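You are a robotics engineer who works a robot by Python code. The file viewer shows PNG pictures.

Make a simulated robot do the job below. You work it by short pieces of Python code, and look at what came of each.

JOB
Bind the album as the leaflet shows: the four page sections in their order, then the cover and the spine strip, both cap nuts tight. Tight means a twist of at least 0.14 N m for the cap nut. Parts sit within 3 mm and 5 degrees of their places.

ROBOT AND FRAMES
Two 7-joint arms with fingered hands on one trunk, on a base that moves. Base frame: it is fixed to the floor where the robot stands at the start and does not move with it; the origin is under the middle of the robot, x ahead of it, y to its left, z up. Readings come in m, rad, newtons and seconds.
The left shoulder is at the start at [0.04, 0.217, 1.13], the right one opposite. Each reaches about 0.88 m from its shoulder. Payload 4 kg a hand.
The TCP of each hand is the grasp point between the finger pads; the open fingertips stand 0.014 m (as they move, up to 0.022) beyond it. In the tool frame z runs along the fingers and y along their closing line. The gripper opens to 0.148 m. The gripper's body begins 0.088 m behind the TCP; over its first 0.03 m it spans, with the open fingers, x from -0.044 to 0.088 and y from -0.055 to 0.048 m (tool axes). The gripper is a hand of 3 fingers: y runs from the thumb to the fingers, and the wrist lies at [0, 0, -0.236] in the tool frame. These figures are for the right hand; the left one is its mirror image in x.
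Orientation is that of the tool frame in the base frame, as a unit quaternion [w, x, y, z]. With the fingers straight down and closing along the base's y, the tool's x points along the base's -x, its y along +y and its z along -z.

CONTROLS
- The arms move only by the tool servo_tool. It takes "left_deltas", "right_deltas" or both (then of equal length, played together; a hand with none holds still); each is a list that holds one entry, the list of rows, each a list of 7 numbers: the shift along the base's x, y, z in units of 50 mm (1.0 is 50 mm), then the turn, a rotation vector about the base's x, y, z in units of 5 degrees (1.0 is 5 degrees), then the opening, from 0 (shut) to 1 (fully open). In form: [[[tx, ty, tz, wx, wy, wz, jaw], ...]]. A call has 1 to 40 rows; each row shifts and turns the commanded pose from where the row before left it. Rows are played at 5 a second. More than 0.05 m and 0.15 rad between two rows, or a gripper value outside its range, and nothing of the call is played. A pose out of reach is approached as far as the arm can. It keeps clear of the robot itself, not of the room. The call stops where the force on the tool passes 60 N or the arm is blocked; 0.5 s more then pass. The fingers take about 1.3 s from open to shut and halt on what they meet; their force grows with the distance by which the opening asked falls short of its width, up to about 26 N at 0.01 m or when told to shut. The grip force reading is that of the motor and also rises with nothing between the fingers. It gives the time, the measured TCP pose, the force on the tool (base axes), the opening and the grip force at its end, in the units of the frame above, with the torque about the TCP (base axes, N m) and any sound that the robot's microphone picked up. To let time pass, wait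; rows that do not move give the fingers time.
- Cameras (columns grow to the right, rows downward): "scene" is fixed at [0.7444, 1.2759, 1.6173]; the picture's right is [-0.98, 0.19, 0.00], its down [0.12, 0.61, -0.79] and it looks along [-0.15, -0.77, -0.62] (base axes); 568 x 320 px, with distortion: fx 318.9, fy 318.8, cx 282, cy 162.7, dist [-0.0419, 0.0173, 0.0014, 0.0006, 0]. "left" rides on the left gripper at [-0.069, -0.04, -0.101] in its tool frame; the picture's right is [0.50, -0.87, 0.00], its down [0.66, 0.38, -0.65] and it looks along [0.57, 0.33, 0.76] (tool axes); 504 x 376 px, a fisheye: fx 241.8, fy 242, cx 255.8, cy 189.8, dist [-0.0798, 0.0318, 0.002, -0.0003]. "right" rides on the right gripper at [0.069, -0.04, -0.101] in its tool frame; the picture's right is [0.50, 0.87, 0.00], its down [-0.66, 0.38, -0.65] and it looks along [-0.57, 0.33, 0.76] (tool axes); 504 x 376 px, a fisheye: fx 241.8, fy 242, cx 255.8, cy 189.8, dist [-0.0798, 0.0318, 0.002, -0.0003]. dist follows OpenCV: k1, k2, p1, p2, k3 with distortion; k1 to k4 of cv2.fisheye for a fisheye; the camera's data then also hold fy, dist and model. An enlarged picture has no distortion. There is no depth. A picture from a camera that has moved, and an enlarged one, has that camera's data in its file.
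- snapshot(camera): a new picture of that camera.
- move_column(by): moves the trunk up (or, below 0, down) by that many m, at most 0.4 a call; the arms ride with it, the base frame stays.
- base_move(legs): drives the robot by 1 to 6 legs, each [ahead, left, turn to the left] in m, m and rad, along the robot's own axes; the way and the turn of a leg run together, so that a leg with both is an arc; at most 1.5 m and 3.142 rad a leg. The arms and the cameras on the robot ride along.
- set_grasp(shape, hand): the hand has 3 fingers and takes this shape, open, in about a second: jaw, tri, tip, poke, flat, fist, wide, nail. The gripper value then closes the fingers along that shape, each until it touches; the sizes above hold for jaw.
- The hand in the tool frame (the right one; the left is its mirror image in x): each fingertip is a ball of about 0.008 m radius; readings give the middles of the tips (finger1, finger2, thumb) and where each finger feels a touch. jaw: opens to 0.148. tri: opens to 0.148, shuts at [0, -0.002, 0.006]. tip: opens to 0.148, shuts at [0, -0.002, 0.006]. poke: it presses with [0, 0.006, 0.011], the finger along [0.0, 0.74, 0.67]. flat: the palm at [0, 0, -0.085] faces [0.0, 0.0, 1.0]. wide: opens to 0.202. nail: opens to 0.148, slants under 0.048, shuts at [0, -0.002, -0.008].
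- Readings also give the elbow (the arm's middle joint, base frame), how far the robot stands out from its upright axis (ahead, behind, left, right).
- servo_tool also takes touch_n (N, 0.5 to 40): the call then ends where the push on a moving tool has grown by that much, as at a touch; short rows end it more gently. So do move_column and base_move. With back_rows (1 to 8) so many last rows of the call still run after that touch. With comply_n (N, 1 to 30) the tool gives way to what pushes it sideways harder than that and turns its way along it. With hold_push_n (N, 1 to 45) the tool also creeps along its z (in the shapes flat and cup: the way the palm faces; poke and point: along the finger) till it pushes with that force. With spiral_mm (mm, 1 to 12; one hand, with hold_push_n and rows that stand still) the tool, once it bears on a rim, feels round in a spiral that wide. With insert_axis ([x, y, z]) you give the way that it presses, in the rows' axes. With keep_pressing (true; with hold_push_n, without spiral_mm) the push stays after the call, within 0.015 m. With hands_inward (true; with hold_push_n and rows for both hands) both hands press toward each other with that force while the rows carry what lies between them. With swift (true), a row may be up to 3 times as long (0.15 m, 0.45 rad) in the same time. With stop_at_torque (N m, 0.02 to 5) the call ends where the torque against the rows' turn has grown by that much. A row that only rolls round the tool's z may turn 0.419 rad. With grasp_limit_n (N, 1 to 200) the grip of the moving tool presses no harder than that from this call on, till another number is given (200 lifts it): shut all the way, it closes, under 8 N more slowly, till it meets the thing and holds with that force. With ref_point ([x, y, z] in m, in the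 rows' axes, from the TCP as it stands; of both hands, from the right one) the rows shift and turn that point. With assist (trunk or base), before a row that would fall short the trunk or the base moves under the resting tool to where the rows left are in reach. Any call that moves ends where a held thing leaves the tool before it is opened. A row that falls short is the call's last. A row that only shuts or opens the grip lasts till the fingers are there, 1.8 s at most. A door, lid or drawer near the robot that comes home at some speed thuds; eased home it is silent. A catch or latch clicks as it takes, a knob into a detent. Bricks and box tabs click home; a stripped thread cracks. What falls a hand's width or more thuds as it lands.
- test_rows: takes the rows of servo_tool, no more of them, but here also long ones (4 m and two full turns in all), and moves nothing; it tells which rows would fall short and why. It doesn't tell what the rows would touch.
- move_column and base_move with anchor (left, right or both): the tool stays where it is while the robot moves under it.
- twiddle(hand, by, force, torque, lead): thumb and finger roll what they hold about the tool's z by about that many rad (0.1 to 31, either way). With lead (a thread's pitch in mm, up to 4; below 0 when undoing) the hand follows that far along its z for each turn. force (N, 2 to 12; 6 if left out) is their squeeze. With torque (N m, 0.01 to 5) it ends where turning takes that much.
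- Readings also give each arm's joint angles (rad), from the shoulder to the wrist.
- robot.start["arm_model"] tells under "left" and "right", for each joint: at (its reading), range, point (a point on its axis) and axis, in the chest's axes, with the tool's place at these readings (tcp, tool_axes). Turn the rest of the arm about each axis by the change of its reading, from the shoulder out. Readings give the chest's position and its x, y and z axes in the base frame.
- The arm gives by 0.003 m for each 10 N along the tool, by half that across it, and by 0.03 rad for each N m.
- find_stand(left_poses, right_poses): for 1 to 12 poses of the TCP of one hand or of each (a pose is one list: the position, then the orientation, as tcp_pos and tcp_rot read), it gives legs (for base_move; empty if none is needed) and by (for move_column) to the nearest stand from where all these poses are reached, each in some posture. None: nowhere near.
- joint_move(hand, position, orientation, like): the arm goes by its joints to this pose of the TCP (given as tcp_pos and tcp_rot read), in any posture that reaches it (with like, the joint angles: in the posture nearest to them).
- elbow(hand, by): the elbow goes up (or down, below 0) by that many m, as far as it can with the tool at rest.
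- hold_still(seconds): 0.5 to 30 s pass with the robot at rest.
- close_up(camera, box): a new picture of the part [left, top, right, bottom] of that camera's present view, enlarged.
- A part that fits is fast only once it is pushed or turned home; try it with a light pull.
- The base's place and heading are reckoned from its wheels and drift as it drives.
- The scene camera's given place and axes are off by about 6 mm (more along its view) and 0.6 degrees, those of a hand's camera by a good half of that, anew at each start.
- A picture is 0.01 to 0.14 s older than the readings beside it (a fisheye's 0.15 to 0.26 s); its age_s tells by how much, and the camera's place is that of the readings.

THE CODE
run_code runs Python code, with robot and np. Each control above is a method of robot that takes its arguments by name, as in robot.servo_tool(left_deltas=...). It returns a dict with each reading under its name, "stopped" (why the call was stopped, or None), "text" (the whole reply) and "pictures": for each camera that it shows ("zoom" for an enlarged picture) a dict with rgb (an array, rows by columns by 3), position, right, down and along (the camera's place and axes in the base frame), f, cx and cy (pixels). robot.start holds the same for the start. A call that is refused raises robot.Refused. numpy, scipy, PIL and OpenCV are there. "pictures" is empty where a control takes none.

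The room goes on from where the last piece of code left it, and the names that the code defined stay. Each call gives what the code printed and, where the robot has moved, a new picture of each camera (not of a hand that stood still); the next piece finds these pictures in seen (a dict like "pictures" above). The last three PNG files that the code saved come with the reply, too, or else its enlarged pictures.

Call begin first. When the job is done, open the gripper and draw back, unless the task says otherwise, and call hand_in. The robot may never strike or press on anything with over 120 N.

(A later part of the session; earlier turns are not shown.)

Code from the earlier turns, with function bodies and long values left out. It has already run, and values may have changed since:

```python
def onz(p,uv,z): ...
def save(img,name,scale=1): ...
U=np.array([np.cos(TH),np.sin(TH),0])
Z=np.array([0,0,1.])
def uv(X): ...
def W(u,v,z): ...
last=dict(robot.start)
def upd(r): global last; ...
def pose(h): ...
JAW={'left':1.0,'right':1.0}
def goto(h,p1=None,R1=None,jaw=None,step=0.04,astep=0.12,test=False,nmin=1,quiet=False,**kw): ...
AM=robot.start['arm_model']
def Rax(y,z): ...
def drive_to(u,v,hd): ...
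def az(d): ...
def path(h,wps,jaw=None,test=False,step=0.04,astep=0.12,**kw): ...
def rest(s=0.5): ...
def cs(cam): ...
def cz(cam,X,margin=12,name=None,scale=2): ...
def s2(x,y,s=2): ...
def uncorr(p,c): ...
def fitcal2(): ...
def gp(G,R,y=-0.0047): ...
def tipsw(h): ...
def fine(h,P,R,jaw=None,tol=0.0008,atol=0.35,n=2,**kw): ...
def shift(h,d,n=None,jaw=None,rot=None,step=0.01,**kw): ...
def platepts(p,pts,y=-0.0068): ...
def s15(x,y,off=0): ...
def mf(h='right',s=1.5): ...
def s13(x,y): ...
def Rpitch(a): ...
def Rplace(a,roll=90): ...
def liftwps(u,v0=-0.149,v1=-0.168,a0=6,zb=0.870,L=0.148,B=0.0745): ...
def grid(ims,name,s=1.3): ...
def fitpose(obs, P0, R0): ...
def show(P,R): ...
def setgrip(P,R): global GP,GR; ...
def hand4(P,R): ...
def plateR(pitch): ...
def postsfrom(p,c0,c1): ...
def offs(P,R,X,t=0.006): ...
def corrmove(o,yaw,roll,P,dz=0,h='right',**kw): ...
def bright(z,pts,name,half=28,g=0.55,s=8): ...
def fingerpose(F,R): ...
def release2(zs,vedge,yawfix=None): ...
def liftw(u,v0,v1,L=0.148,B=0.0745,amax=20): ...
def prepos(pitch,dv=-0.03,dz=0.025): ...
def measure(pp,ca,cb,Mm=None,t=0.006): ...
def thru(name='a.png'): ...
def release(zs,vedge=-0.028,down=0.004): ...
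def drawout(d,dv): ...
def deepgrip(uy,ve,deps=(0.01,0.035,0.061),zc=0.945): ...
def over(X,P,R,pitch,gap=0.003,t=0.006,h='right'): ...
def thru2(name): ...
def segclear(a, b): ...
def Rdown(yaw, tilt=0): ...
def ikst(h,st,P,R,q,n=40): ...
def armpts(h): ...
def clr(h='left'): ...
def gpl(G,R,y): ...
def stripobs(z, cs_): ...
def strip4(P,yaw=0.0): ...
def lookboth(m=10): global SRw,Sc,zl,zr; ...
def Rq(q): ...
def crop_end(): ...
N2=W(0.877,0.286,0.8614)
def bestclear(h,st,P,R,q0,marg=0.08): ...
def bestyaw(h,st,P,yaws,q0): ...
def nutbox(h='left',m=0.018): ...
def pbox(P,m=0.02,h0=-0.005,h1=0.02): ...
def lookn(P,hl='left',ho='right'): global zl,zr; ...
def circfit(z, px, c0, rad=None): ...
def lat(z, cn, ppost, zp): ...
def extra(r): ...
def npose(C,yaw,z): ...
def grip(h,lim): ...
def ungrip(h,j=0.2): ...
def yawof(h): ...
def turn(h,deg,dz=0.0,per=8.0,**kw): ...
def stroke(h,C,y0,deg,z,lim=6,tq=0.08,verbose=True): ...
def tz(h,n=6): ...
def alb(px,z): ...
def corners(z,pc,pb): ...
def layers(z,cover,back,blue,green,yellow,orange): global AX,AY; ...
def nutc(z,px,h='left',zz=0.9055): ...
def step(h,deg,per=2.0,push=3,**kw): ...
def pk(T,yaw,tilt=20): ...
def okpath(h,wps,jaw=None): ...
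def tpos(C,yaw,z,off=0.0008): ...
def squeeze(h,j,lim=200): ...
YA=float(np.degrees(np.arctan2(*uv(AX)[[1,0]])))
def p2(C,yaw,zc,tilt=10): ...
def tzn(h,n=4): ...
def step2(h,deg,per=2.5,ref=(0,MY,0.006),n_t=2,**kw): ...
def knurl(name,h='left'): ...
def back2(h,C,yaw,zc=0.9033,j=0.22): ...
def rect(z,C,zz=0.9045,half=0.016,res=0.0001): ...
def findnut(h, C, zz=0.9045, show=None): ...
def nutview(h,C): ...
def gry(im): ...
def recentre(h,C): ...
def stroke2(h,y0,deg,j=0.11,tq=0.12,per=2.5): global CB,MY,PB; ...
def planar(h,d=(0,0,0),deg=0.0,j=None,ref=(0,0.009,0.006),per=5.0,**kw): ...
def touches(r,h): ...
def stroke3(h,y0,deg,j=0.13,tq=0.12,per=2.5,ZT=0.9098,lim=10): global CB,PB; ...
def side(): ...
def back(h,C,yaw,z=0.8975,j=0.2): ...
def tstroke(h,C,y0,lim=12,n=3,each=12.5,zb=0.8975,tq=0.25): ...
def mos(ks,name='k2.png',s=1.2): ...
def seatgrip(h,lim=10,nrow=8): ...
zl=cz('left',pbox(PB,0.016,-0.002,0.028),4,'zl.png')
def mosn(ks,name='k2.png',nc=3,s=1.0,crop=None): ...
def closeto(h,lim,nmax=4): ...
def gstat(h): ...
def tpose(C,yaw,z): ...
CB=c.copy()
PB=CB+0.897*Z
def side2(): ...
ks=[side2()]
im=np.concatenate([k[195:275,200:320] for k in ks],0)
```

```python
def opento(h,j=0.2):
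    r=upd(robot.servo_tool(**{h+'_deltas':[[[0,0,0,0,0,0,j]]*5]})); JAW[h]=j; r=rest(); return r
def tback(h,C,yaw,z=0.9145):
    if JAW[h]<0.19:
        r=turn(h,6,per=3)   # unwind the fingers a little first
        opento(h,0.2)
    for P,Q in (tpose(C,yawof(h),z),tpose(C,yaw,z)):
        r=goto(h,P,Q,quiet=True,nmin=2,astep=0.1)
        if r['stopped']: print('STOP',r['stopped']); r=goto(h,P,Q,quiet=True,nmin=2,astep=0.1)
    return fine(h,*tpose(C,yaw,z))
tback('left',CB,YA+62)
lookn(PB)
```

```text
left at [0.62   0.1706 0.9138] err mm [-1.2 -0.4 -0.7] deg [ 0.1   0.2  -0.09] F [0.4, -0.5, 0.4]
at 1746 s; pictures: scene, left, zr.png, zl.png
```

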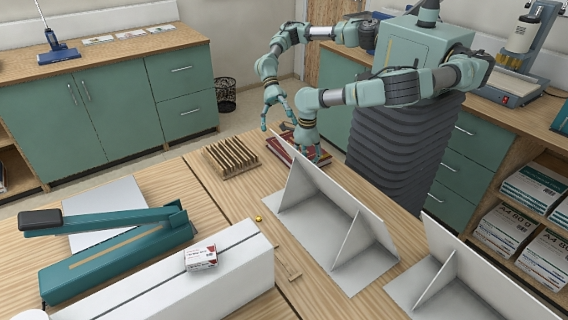

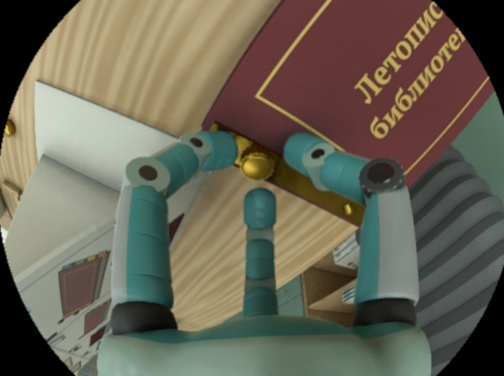

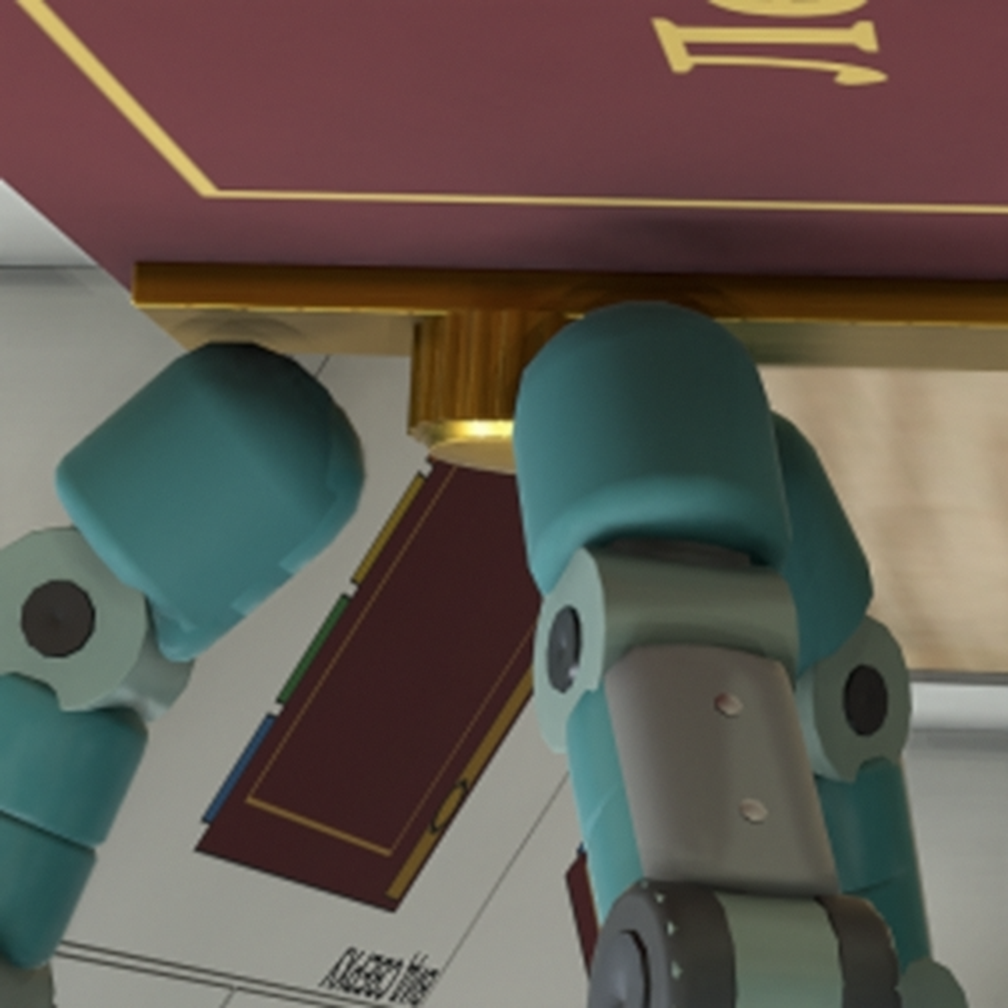

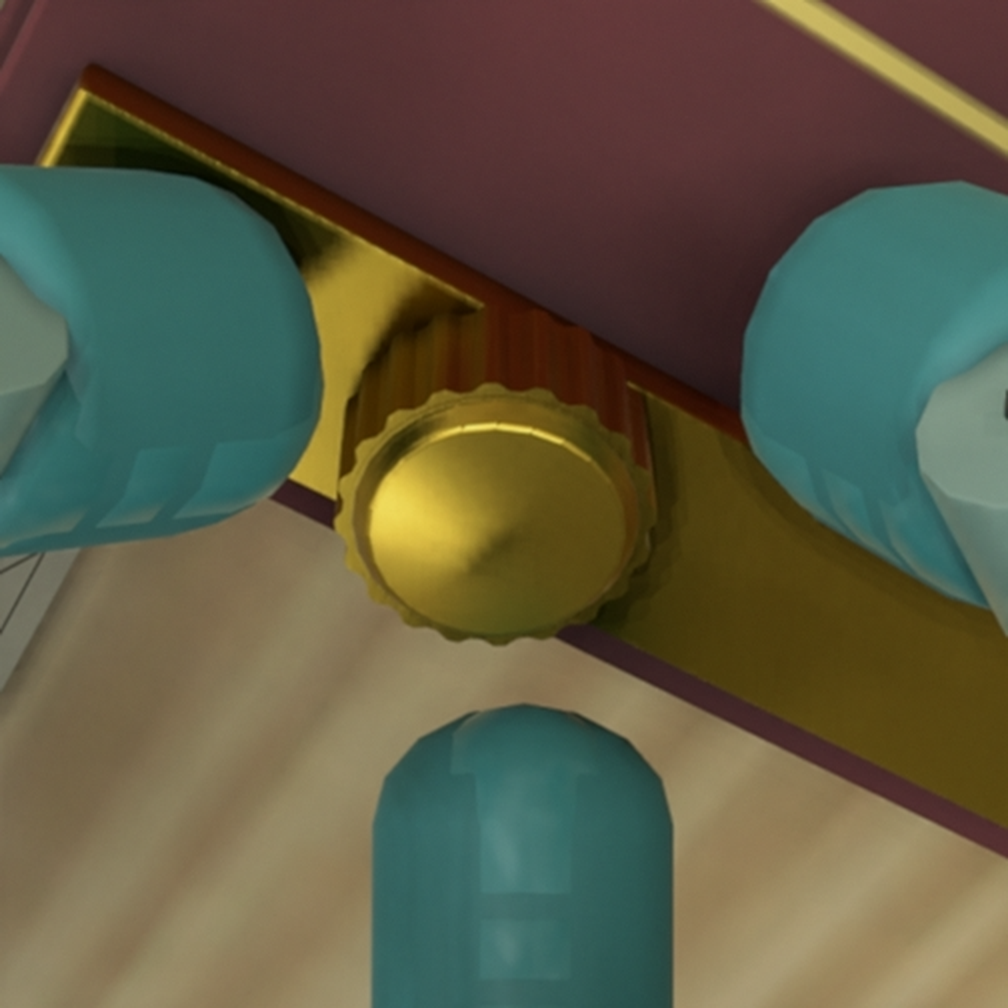

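```python
c=nutc(zl,(498,527)); CB=(c+CB)/2; PB=CB+0.897*Z
fine('left',*tpose(CB,YA+62,0.9135))
r=shift('left',[0,0,-0.005],n=10,touch_n=1.5)
closeto('left',10); closeto('left',20)
ks=[side2()]
for i in range(7):
    r,t1,tn=step2('left',-9,per=3,ref=(0,-0.0003,0),n_t=5,stop_at_torque=0.28)
    ks.append(side2()); print('   w',last['left_width'],last['left_finger_force'])
    if tn>0.225 or r['stopped']: break
mosn(ks,nc=3,crop=(150,170,370,330),s=2)
```

```text
nut centre [0.6205 0.172  0.    ]
left at [0.6211 0.1716 0.9142] err mm [ 0.2 -0.   0.7] deg [-0.31 -0.1  -0.09] F [0.5, -1.1, 0.2]
left t 1749.8 stop: None uvz [0.6212 0.1713 0.911 ] F [0.2, -0.8, 0.4] T [0.01, 0.07, -0.01] w 0.03 g 0.1
grip w 0.0084 g 10.4 z 0.9109 F [-0.2 -0.2  3.7] Tz -0.09 [[-7.3, 5.5, 7.1], [12.1, 4.2, 14.1], [0.4, -8.5, 6.8]] [[-12.5, 6.3, 6.5], [11.1, 8.6, 7.4], [-0.8, -12.5, 6.8]]
grip w 0.009 g 19.7 z 0.9107 F [ 0.5 -0.1  3.5] Tz -0.18 [[-8.0, 5.2, 5.7], [11.8, 3.9, 14.4], [-0.3, -9.7, 6.8]] [[-10.8, 7.6, 5.0], [12.0, 8.1, 6.7], [0.2, -12.9, 6.0]]
yaw 50.8 z 0.9106 F [1.5 0.4 3.5] Tz -0.05 -0.006 nut -0.006 tips [[-10.3, 6.8, 4.5], [13.3, 5.3, 7.1]] touch [[-6.3, 4.7, 6.1], [13.3, 2.7, 10.9], [1.1, -9.7, 5.8]] None []
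   w 0.0098 19.7
yaw 41.5 z 0.9099 F [-3.  -1.8  3.6] Tz -0.03 -0.042 nut -0.042 tips [[-6.7, -6.2, 3.1], [3.8, 4.5, 3.6]] touch [[-9.1, -2.4, 4.4], None, None] stopped in row 3 (left hand): the held thing left the tool; the commanded pose is now the measured one ['stopped in row 3 (left hand): the held thing left the tool; the commanded pose is now the measured one']
   w 0.0 19.9
at 1764 s; pictures: scene, left, k2.png
```

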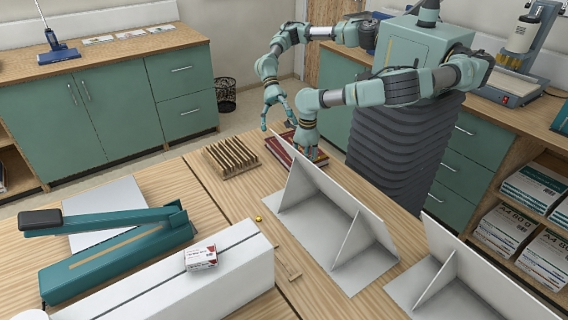

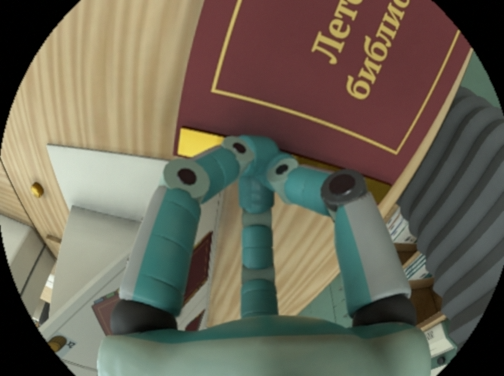

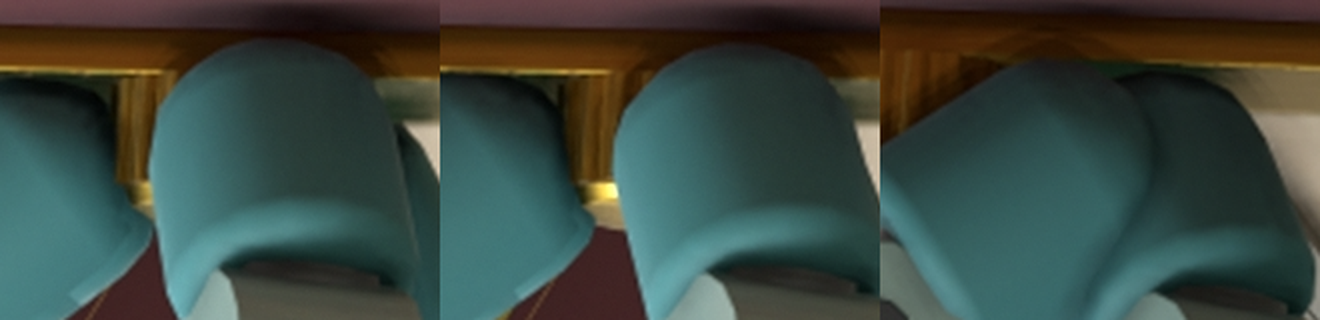

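```python
print(uv(pose('left')[0]),last['left_mean force'])
r=shift('left',[0,0,0.016],n=8)
if r['stopped']: r=shift('left',[0,0,0.010],n=5)
opento('left',0.2)
lookn(PB)
```

```text
[0.6185 0.1689 0.9099] [-2.08, -2.88, 3.61]
left t 1766.1 stop: None uvz [0.6198 0.1705 0.9243] F [-0.3, -0.2, 0.5] T [-0.01, 0.01, 0.02] w 0.0 g 19.9
at 1768 s; pictures: scene, left, zr.png, zl.png
```

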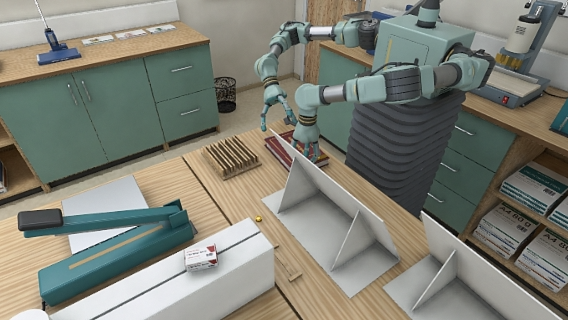

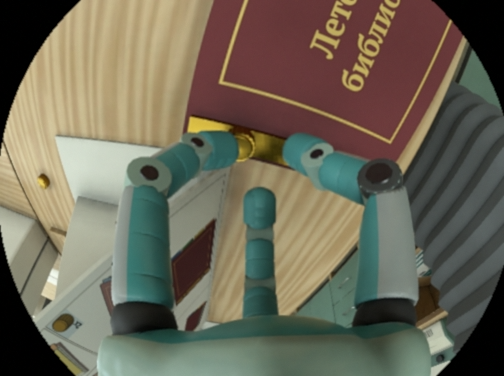

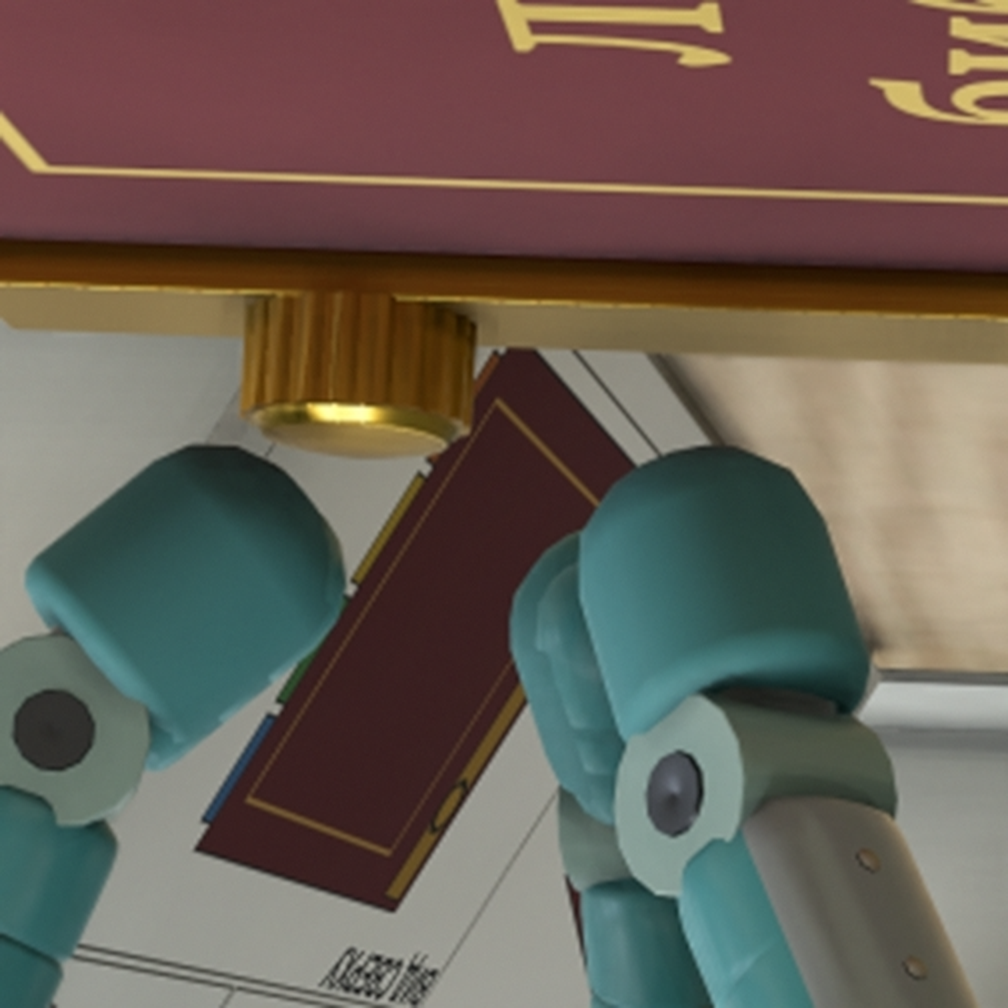

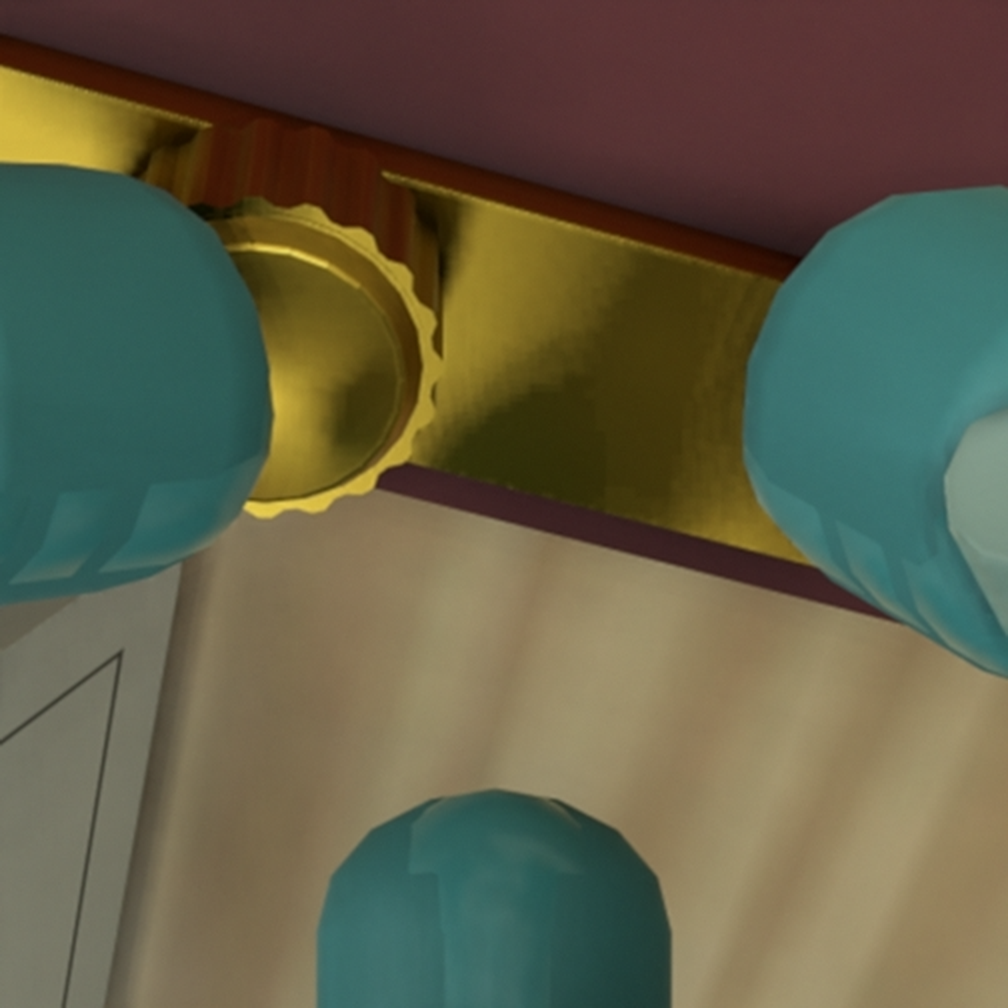

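```python
c=nutc(zl,(265,372)); CB=c.copy(); PB=CB+0.897*Z
r=goto('left',*tpose(CB-0.015*U,YA+44,0.98),step=0.02)
r=goto('left',W(0.50,0.33,1.08),Rdown(70))
print({h:np.round(AM[h]['range'],2).tolist() for h in AM})
pw=armpts('right'); print(pw.round(3)); print(np.linalg.norm(pw[3]-pw[1]),np.linalg.norm(pw[5]-pw[3]))
z=cz('scene',[W(0.78,0.05,0.86),W(1.0,0.05,0.86),W(0.78,0.45,0.86),W(1.0,0.45,0.86),W(0.785,0.207,1.125)],6,'z.png')
```

```text
nut centre [0.6345 0.1657 0.    ]
left t 1769.6 stop: None uvz [0.6212 0.1653 0.9793] F [-0.4, -0.7, -0.8] T [0.01, 0.02, 0.02] w 0.0279 g 0.1
left t 1771.3 stop: None uvz [0.4962 0.3296 1.0808] F [-0.6, -0.3, -0.3] T [-0.03, 0.02, 0.02] w 0.0282 g 0.1
   off by [-0.0038 -0.0004  0.0008] 0.4 deg
{'left': [[-1.15, 2.97], [-0.4, 2.57], [-2.57, 2.57], [0.03, 2.51], [-2.86, 2.86], [-2.86, 2.86], [-3.0, 3.0]], 'right': [[-1.15, 2.97], [-0.4, 2.57], [-2.57, 2.57], [0.03, 2.51], [-2.86, 2.86], [-2.86, 2.86], [-3.0, 3.0]]}
[[ 0.147  0.05   1.229]
 [ 0.149 -0.02   1.229]
 [ 0.188 -0.121  1.215]
 [ 0.307 -0.346  1.176]
 [ 0.394 -0.316  1.152]
 [ 0.54  -0.202  1.113]
 [ 0.55  -0.161  1.077]]
0.3664555218782313 0.2815510934353647
at 1771 s; pictures: scene, left, z.png
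```

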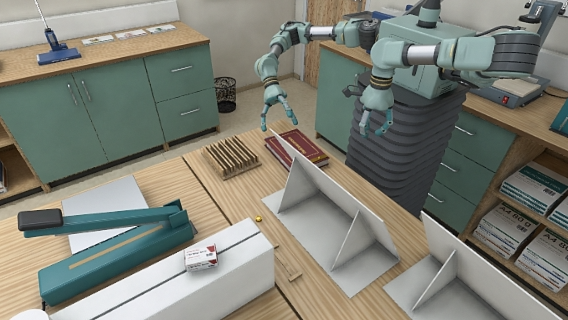

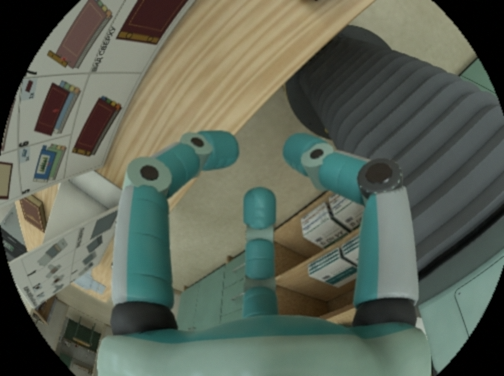

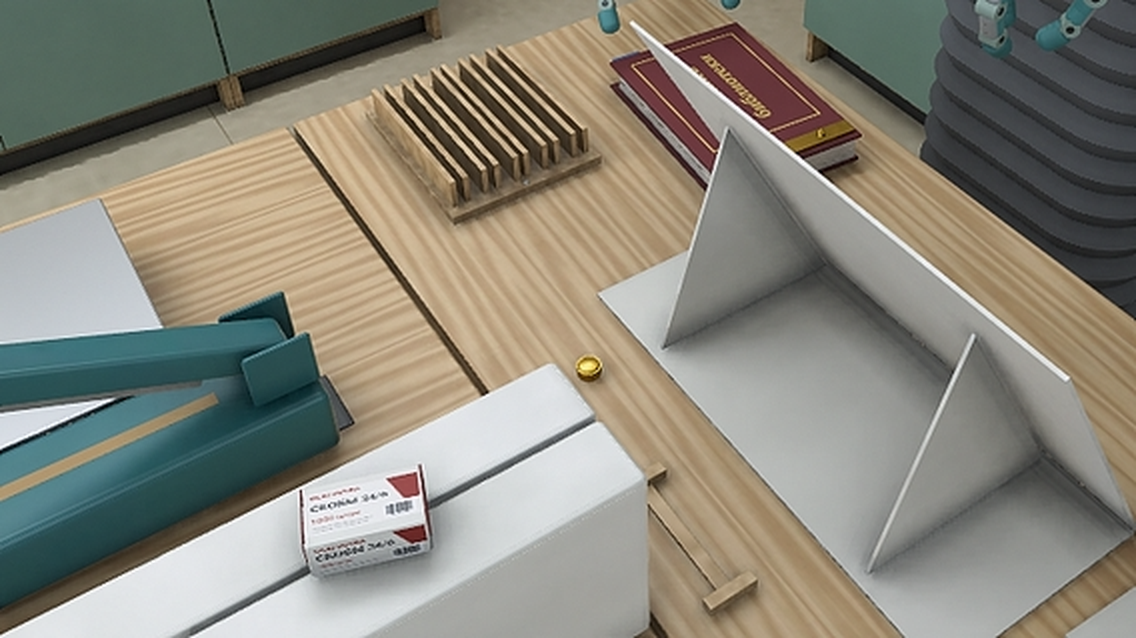

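```python
for nm,px,zz in (('strut foot',(664,347),0.864),('base corner',(599,293),0.863),('nut top',(589,364),0.8719),('rack corner',(454,222),0.8614),('rack corner2',(600,163),0.8614),('machine corner',(553,364),1.024),('table gap',(484,391),0.8614),('table gap2',(297,128),0.8614),('sealer',(338,442),0.8614),('holder',(662,470),0.87),('leaf corner',(632,22),1.1255),('strut top',(727,128),1.09)):
    print(nm,uv(onz(z,[s2(*px)],zz)[0]))
p,R=pose('right'); r=goto('right',p+W(0,-0.02,0.12),R)
r=upd(robot.set_grasp(shape='poke',hand='right')); print(r['right_fingertips'],r['right_width']); JAW['right']=1.0
r=upd(robot.servo_tool(right_deltas=[[[0,0,0,0,0,0,0.0]]*3])); print(r['right_fingertips'],r['right_width']); JAW['right']=0.0
zl=cz('scene',pbox(pose('right')[0],0.1,-0.05,0.15),4,'z2.png')
```

```text
strut foot [0.8062 0.294  0.864 ]
base corner [0.8173 0.2088 0.863 ]
nut top [0.8705 0.2814 0.8719]
rack corner [0.8796 0.0514 0.8614]
rack corner2 [0.7213 0.0528 0.8614]
machine corner [0.9545 0.39   1.024 ]
table gap [0.9503 0.2503 0.8614]
table gap2 [ 0.9481 -0.1712  0.8614]
sealer [1.0663 0.2328 0.8614]
holder [0.8787 0.4002 0.87  ]
leaf corner [0.7762 0.2093 1.1255]
strut top [0.7666 0.319  1.09  ]
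right t 1772.7 stop: None uvz [ 0.5802 -0.0477  1.0799] F [0.0, -0.7, 0.0] T [0.0, 0.04, -0.01] w 0.1393 g 0.1
[[0.0141, 0.009, -0.0296], [-0.015, 0.0098, -0.029], [0.0007, 0.0021, 0.0062]] 0.0
[[0.0165, 0.0099, -0.0323], [-0.0156, 0.0097, -0.032], [0.0006, 0.0008, 0.0065]] 0.0
at 1775 s; pictures: scene, right, z2.png
```

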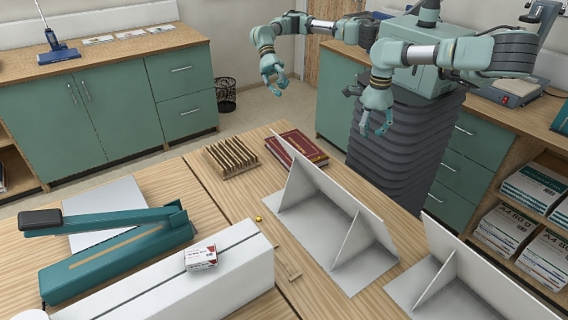

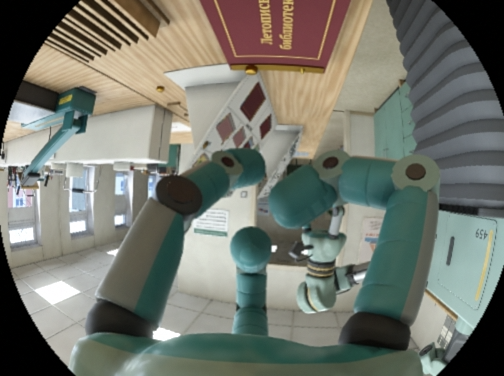

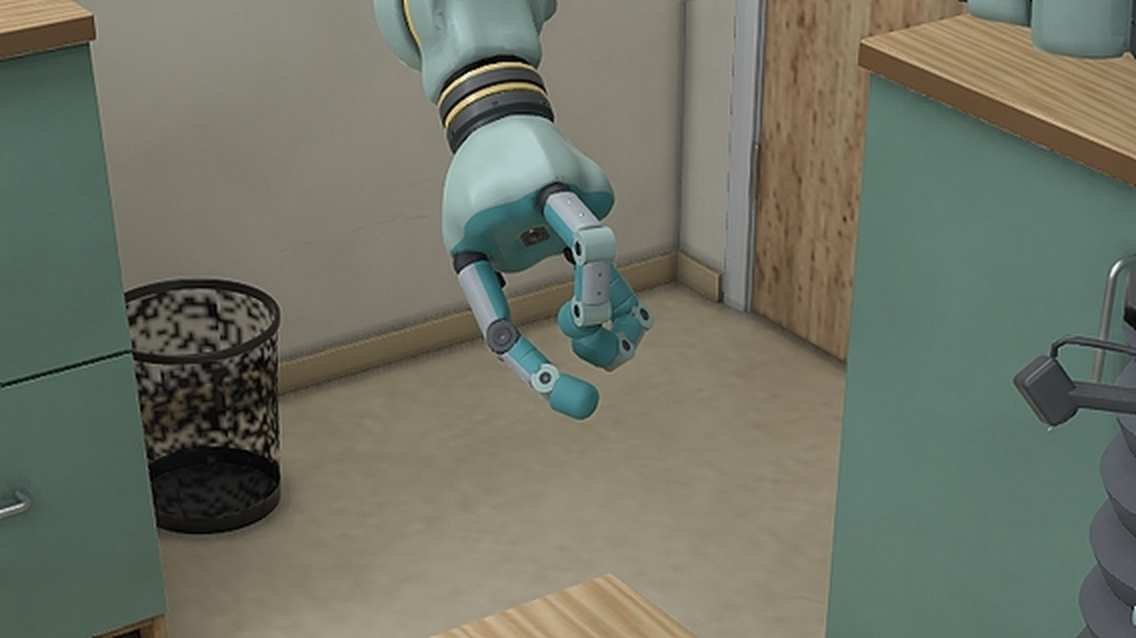

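```python
def pkr(T,phi,th=42):
    a=az(phi); t=np.radians(th); zt=np.sin(t)*a-np.cos(t)*Z; yt=-np.cos(t)*a-np.sin(t)*Z
    R=Rax(yt,zt); return np.array(T)-R.apply([0,0.001,0.0062]),R
q0=np.array(last['right_joint angles']); print(q0,yawof('right'))
for st in [(0.114,0.198,0,1.229),(0.17,0.198,0,1.2),(0.17,0.198,25,1.229),(0.17,0.1,25,1.229),(0.17,0.198,35,1.229),(0.17,0.12,35,1.229),(0.17,0.12,35,1.15)]:
    for phi in (70,85):
        P,R=pkr(W(0.877,0.286,0.88),phi)
        q,e,m,pw=ikst('right',st,P,R,q0,80)
        print(st,phi,'e',round(e,4),'m',round(m,2),'q',np.round(q,2),'elb',pw[3].round(2),'wr',pw[5].round(3),'clr',round(segclear(pw[3],pw[5]),3),round(segclear(pw[5],uv(P)),3))
```

```text
[ 1.461  1.257 -1.414  1.854 -1.265  1.204  0.778] 149.6772009022664
(0.114, 0.198, 0, 1.229) 70 e 0.0678 m 0.0 q [ 1.28 -0.21 -1.39  0.03 -1.34  1.12 -1.61] elb [0.5  0.04 1.13] wr [0.752 0.126 1.054] clr 0.084 0.066
(0.114, 0.198, 0, 1.229) 85 e 0.0979 m 0.06 q [ 1.31 -0.16 -1.46  0.09 -1.25  1.28 -1.87] elb [0.5  0.02 1.13] wr [0.759 0.109 1.071] clr 0.101 0.075
(0.17, 0.198, 0, 1.2) 70 e 0.0047 m 0.08 q [ 1.33 -0.19 -1.4   0.11 -1.44  1.15 -1.5 ] elb [0.55 0.05 1.12] wr [0.816 0.134 1.06 ] clr 0.089 0.092
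(0.17, 0.198, 0, 1.2) 85 e 0.0402 m 0.3 q [ 1.34 -0.07 -1.48  0.33 -1.34  1.25 -1.67] elb [0.55 0.08 1.13] wr [0.82  0.118 1.065] clr 0.099 0.102
(0.17, 0.198, 25, 1.229) 70 e 0.0 m 1.12 q [ 1.19  0.71 -1.44  1.2  -1.68  0.78 -0.67] elb [ 0.64 -0.06  1.12] wr [0.822 0.135 1.06 ] clr 0.096 0.095
(0.17, 0.198, 25, 1.229) 85 e 0.0 m 0.89 q [ 1.19  0.63 -1.37  0.93 -1.46  1.05 -1.31] elb [ 0.64 -0.03  1.12] wr [0.863 0.126 1.06 ] clr 0.124 0.126
(0.17, 0.1, 25, 1.229) 70 e 0.0 m 0.87 q [ 1.26  0.47 -1.52  1.   -1.68  0.75 -0.6 ] elb [ 0.65 -0.07  1.13] wr [0.822 0.135 1.06 ] clr 0.096 0.095
(0.17, 0.1, 25, 1.229) 85 e 0.0 m 0.63 q [ 1.25  0.36 -1.4   0.66 -1.45  1.04 -1.31] elb [ 0.64 -0.03  1.12] wr [0.863 0.126 1.06 ] clr 0.124 0.126
(0.17, 0.198, 35, 1.229) 70 e 0.0 m 1.09 q [ 1.08  0.98 -1.34  1.4  -1.77  0.74 -0.52] elb [ 0.66 -0.08  1.13] wr [0.822 0.135 1.06 ] clr 0.096 0.095
(0.17, 0.198, 35, 1.229) 85 e 0.0 m 1.14 q [ 1.09  0.92 -1.29  1.17 -1.48  0.96 -1.17] elb [ 0.66 -0.06  1.12] wr [0.863 0.126 1.06 ] clr 0.127 0.126
(0.17, 0.12, 35, 1.229) 70 e 0.0 m 1.03 q [ 1.17  0.81 -1.44  1.29 -1.83  0.73 -0.4 ] elb [ 0.67 -0.09  1.13] wr [0.822 0.135 1.06 ] clr 0.096 0.095
(0.17, 0.12, 35, 1.229) 85 e 0.0 m 1.02 q [ 1.17  0.75 -1.36  1.05 -1.51  0.93 -1.08] elb [ 0.67 -0.07  1.12] wr [0.863 0.126 1.06 ] clr 0.127 0.126
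(0.17, 0.12, 35, 1.15) 70 e 0.0 m 0.99 q [ 1.32  0.86 -1.45  1.4  -1.87  0.87 -0.35] elb [ 0.68 -0.1   1.09] wr [0.822 0.135 1.06 ] clr 0.096 0.095
(0.17, 0.12, 35, 1.15) 85 e 0.0 m 1.14 q [ 1.31  0.81 -1.39  1.18 -1.57  1.03 -0.96] elb [ 0.68 -0.09  1.09] wr [0.863 0.126 1.06 ] clr 0.127 0.126
at 1775 s; pictures: none, as the robot has not moved
```

```python
P,R=pkr(W(0.50,-0.20,1.13),48)
if okpath('right',[(P,R)]):
    r=path('right',[(P,R)]); clr('right')
    if not r['stopped']:
        legs=drive_to(0.16,0.198,32); print(legs)
        r=upd(robot.base_move(legs=legs)); print(r['stopped'],extra(r),r['robot x, y, heading'],uv(pose('right')[0]),uv(pose('left')[0]))
```

```text
right t 1778.7 stop: None uvz [ 0.4969 -0.1996  1.135 ] F [0.1, -0.3, 0.3] T [-0.02, 0.01, -0.01] w 0.0 g 0.0
   q [1.581, 1.716, -1.29, 2.047, -1.484, 1.386, -0.906] elbow [ 0.126  -0.3835  1.2351]
   off by [-0.0009  0.0029 -0.0003] 0.5 deg
elbow [ 0.127 -0.384  1.234] wrist [ 0.39  -0.318  1.309] clear fore 0.687 hand 0.485 upper 0.651
[[0.05465412556040448, -0.002335136994407315, 0.0], [0.0, 0.0, 0.5591670763528641]]
None [] [0.0699, 0.2454, 0.975] [0.7056 0.0657 1.1353] [0.4237 0.5135 1.0823]
at 1782 s; pictures: scene, right, left
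```

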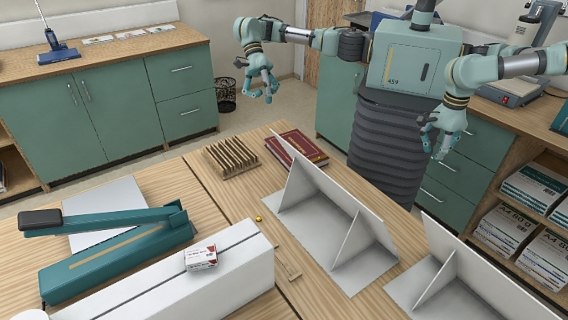

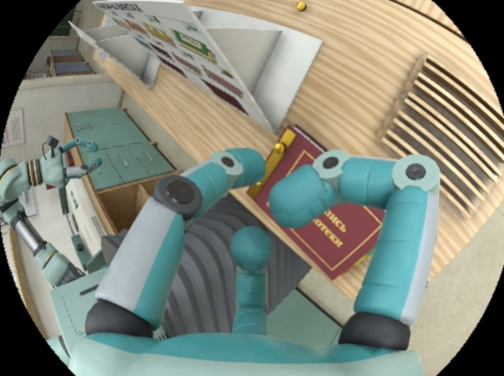

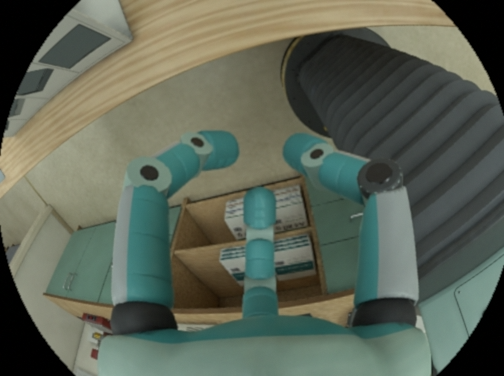

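```python
wps=[pkr(W(0.88,0.09,1.09),80),pkr(W(0.882,0.16,0.98),80)]
if okpath('right',wps):
    r=path('right',wps); rest(); clr('right')
    zr=cz('right',pbox(N2,0.03,-0.002,0.02),4,'zr.png')
```

```text
right t 1784.4 stop: None uvz [0.8815 0.1572 0.9866] F [-0.5, 0.1, 0.7] T [0.03, 0.03, 0.02] w 0.0 g 0.1
   q [1.307, 1.203, -1.393, 1.354, -1.4, 1.107, -1.187] elbow [ 0.621  -0.159   1.1943]
elbow [ 0.625 -0.159  1.188] wrist [0.854 0.001 1.161] clear fore 0.222 hand 0.152 upper 0.404
at 1785 s; pictures: scene, right, zr.png
```

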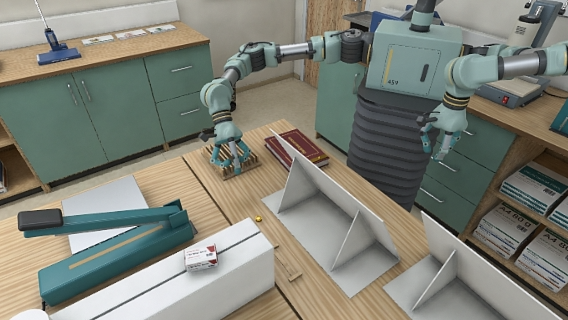

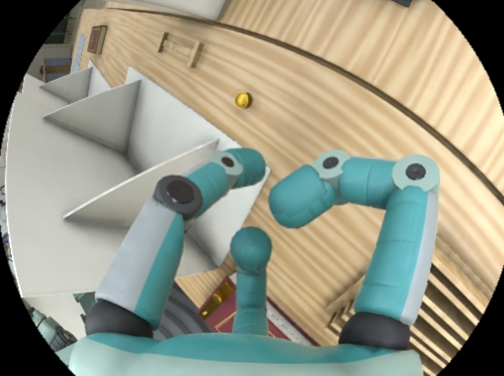

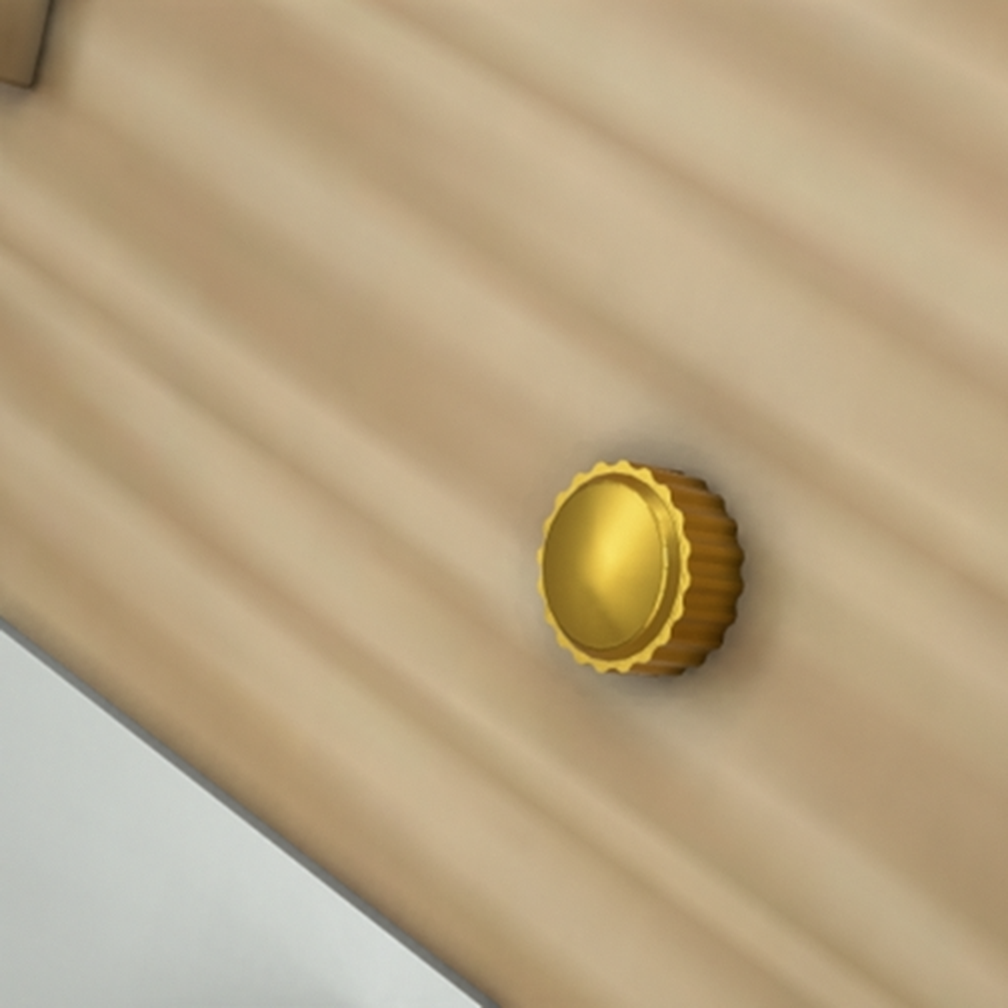

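```python
n2=onz(zr,[s2(605,562)],0.8719)[0]; print(uv(n2))
N2b=np.r_[n2[:2],0.8614]
wps=[pkr(N2b+W(0,-0.05,0.07),80),pkr(N2b+W(0,0,0.043),80)]
if okpath('right',wps):
    r=path('right',wps,step=0.02); fine('right',*wps[-1]); clr('right')
    zr=cz('right',pbox(N2b,0.02,-0.002,0.05),4,'zr.png')
    zs=cz('scene',pbox(N2b,0.05,-0.002,0.10),4,'zs.png')
    print(uv(tipsw('right')))
```

```text
[0.8816 0.2719 0.8719]
right t 1786.8 stop: None uvz [0.8795 0.27   0.9095] F [-0.1, -0.3, 0.3] T [0.0, 0.0, 0.01] w 0.0 g 0.0
   q [1.211, 0.942, -1.415, 1.25, -1.473, 0.906, -1.011] elbow [ 0.6506 -0.0747  1.146 ]
right at [0.8803 0.2689 0.9099] err mm [-0.8  0.4  0.2] deg [0.31 0.08 0.06] F [-0.4, -0.5, 0.1]
elbow [ 0.655 -0.078  1.143] wrist [0.853 0.112 1.084] clear fore 0.123 hand 0.118 upper 0.314
[[0.8915 0.2375 0.9271]
 [0.86   0.2434 0.9271]
 [0.8815 0.2726 0.9046]]
at 1790 s; pictures: scene, right, zr.png, zs.png
```

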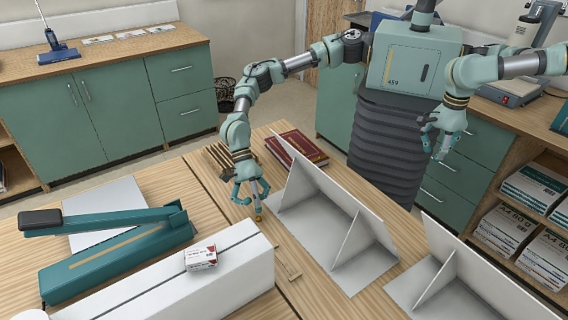

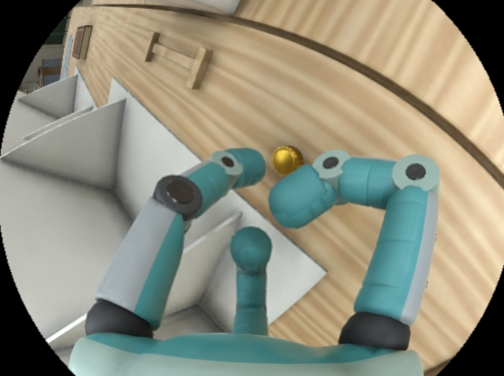

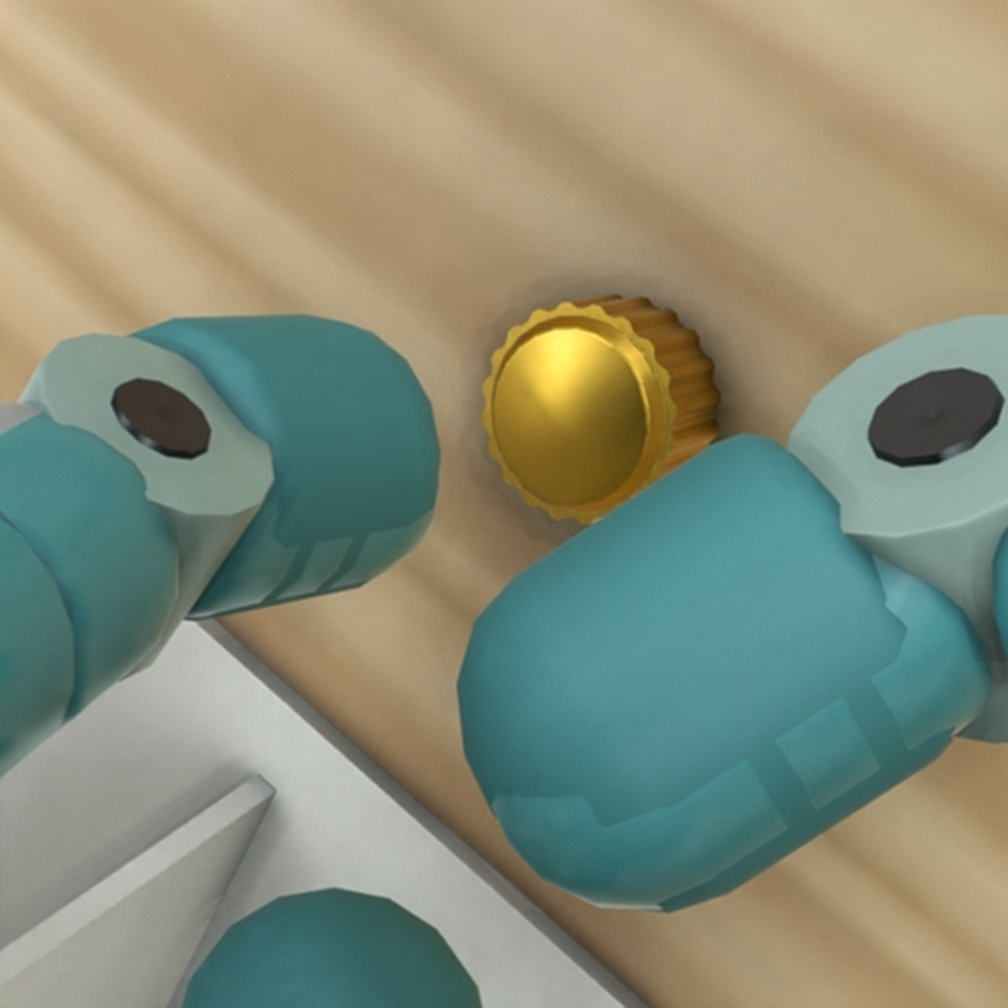

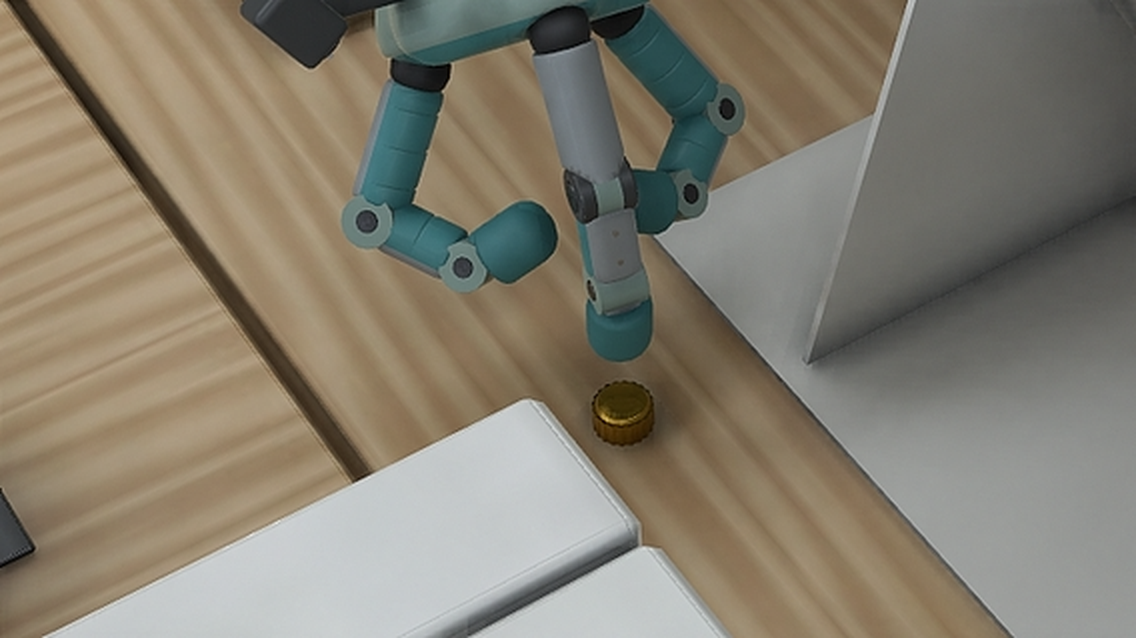

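```python
n2=onz(zr,[s2(569,416)],0.8719)[0]; print(uv(n2))
N2b=np.r_[n2[:2],0.8614]
fine('right',*pkr(N2b+W(0,0.001,0.0245),80))
r=shift('right',[0,0,-0.009],n=18,touch_n=1.2)
r=rest(); print(uv(tipsw('right')),uv(r['right_mean force']))
zr=cz('right',pbox(N2b,0.02,-0.002,0.03),4,'zr.png')
zs=cz('scene',pbox(N2b,0.03,-0.002,0.04),4,'zs.png')
```

```text
[0.8824 0.2745 0.8719]
right at [0.8816 0.2723 0.8908] err mm [-0.2  0.2 -0.4] deg [-0.04 -0.19  0.04] F [-0.8, 0.1, 0.2]
right t 1797.3 stop: None uvz [0.8818 0.2713 0.8828] F [-0.7, -0.2, 0.1] T [0.0, 0.04, -0.04] w 0.0 g 0.1
    right_touch: [-, -, [-0.0012, 0.0047, 0.0115]]
[[0.8928 0.2399 0.9002]
 [0.8612 0.2458 0.9   ]
 [0.8829 0.2749 0.8774]] [0.3876 0.1162 0.45  ]
at 1798 s; pictures: scene, right, zr.png, zs.png
```

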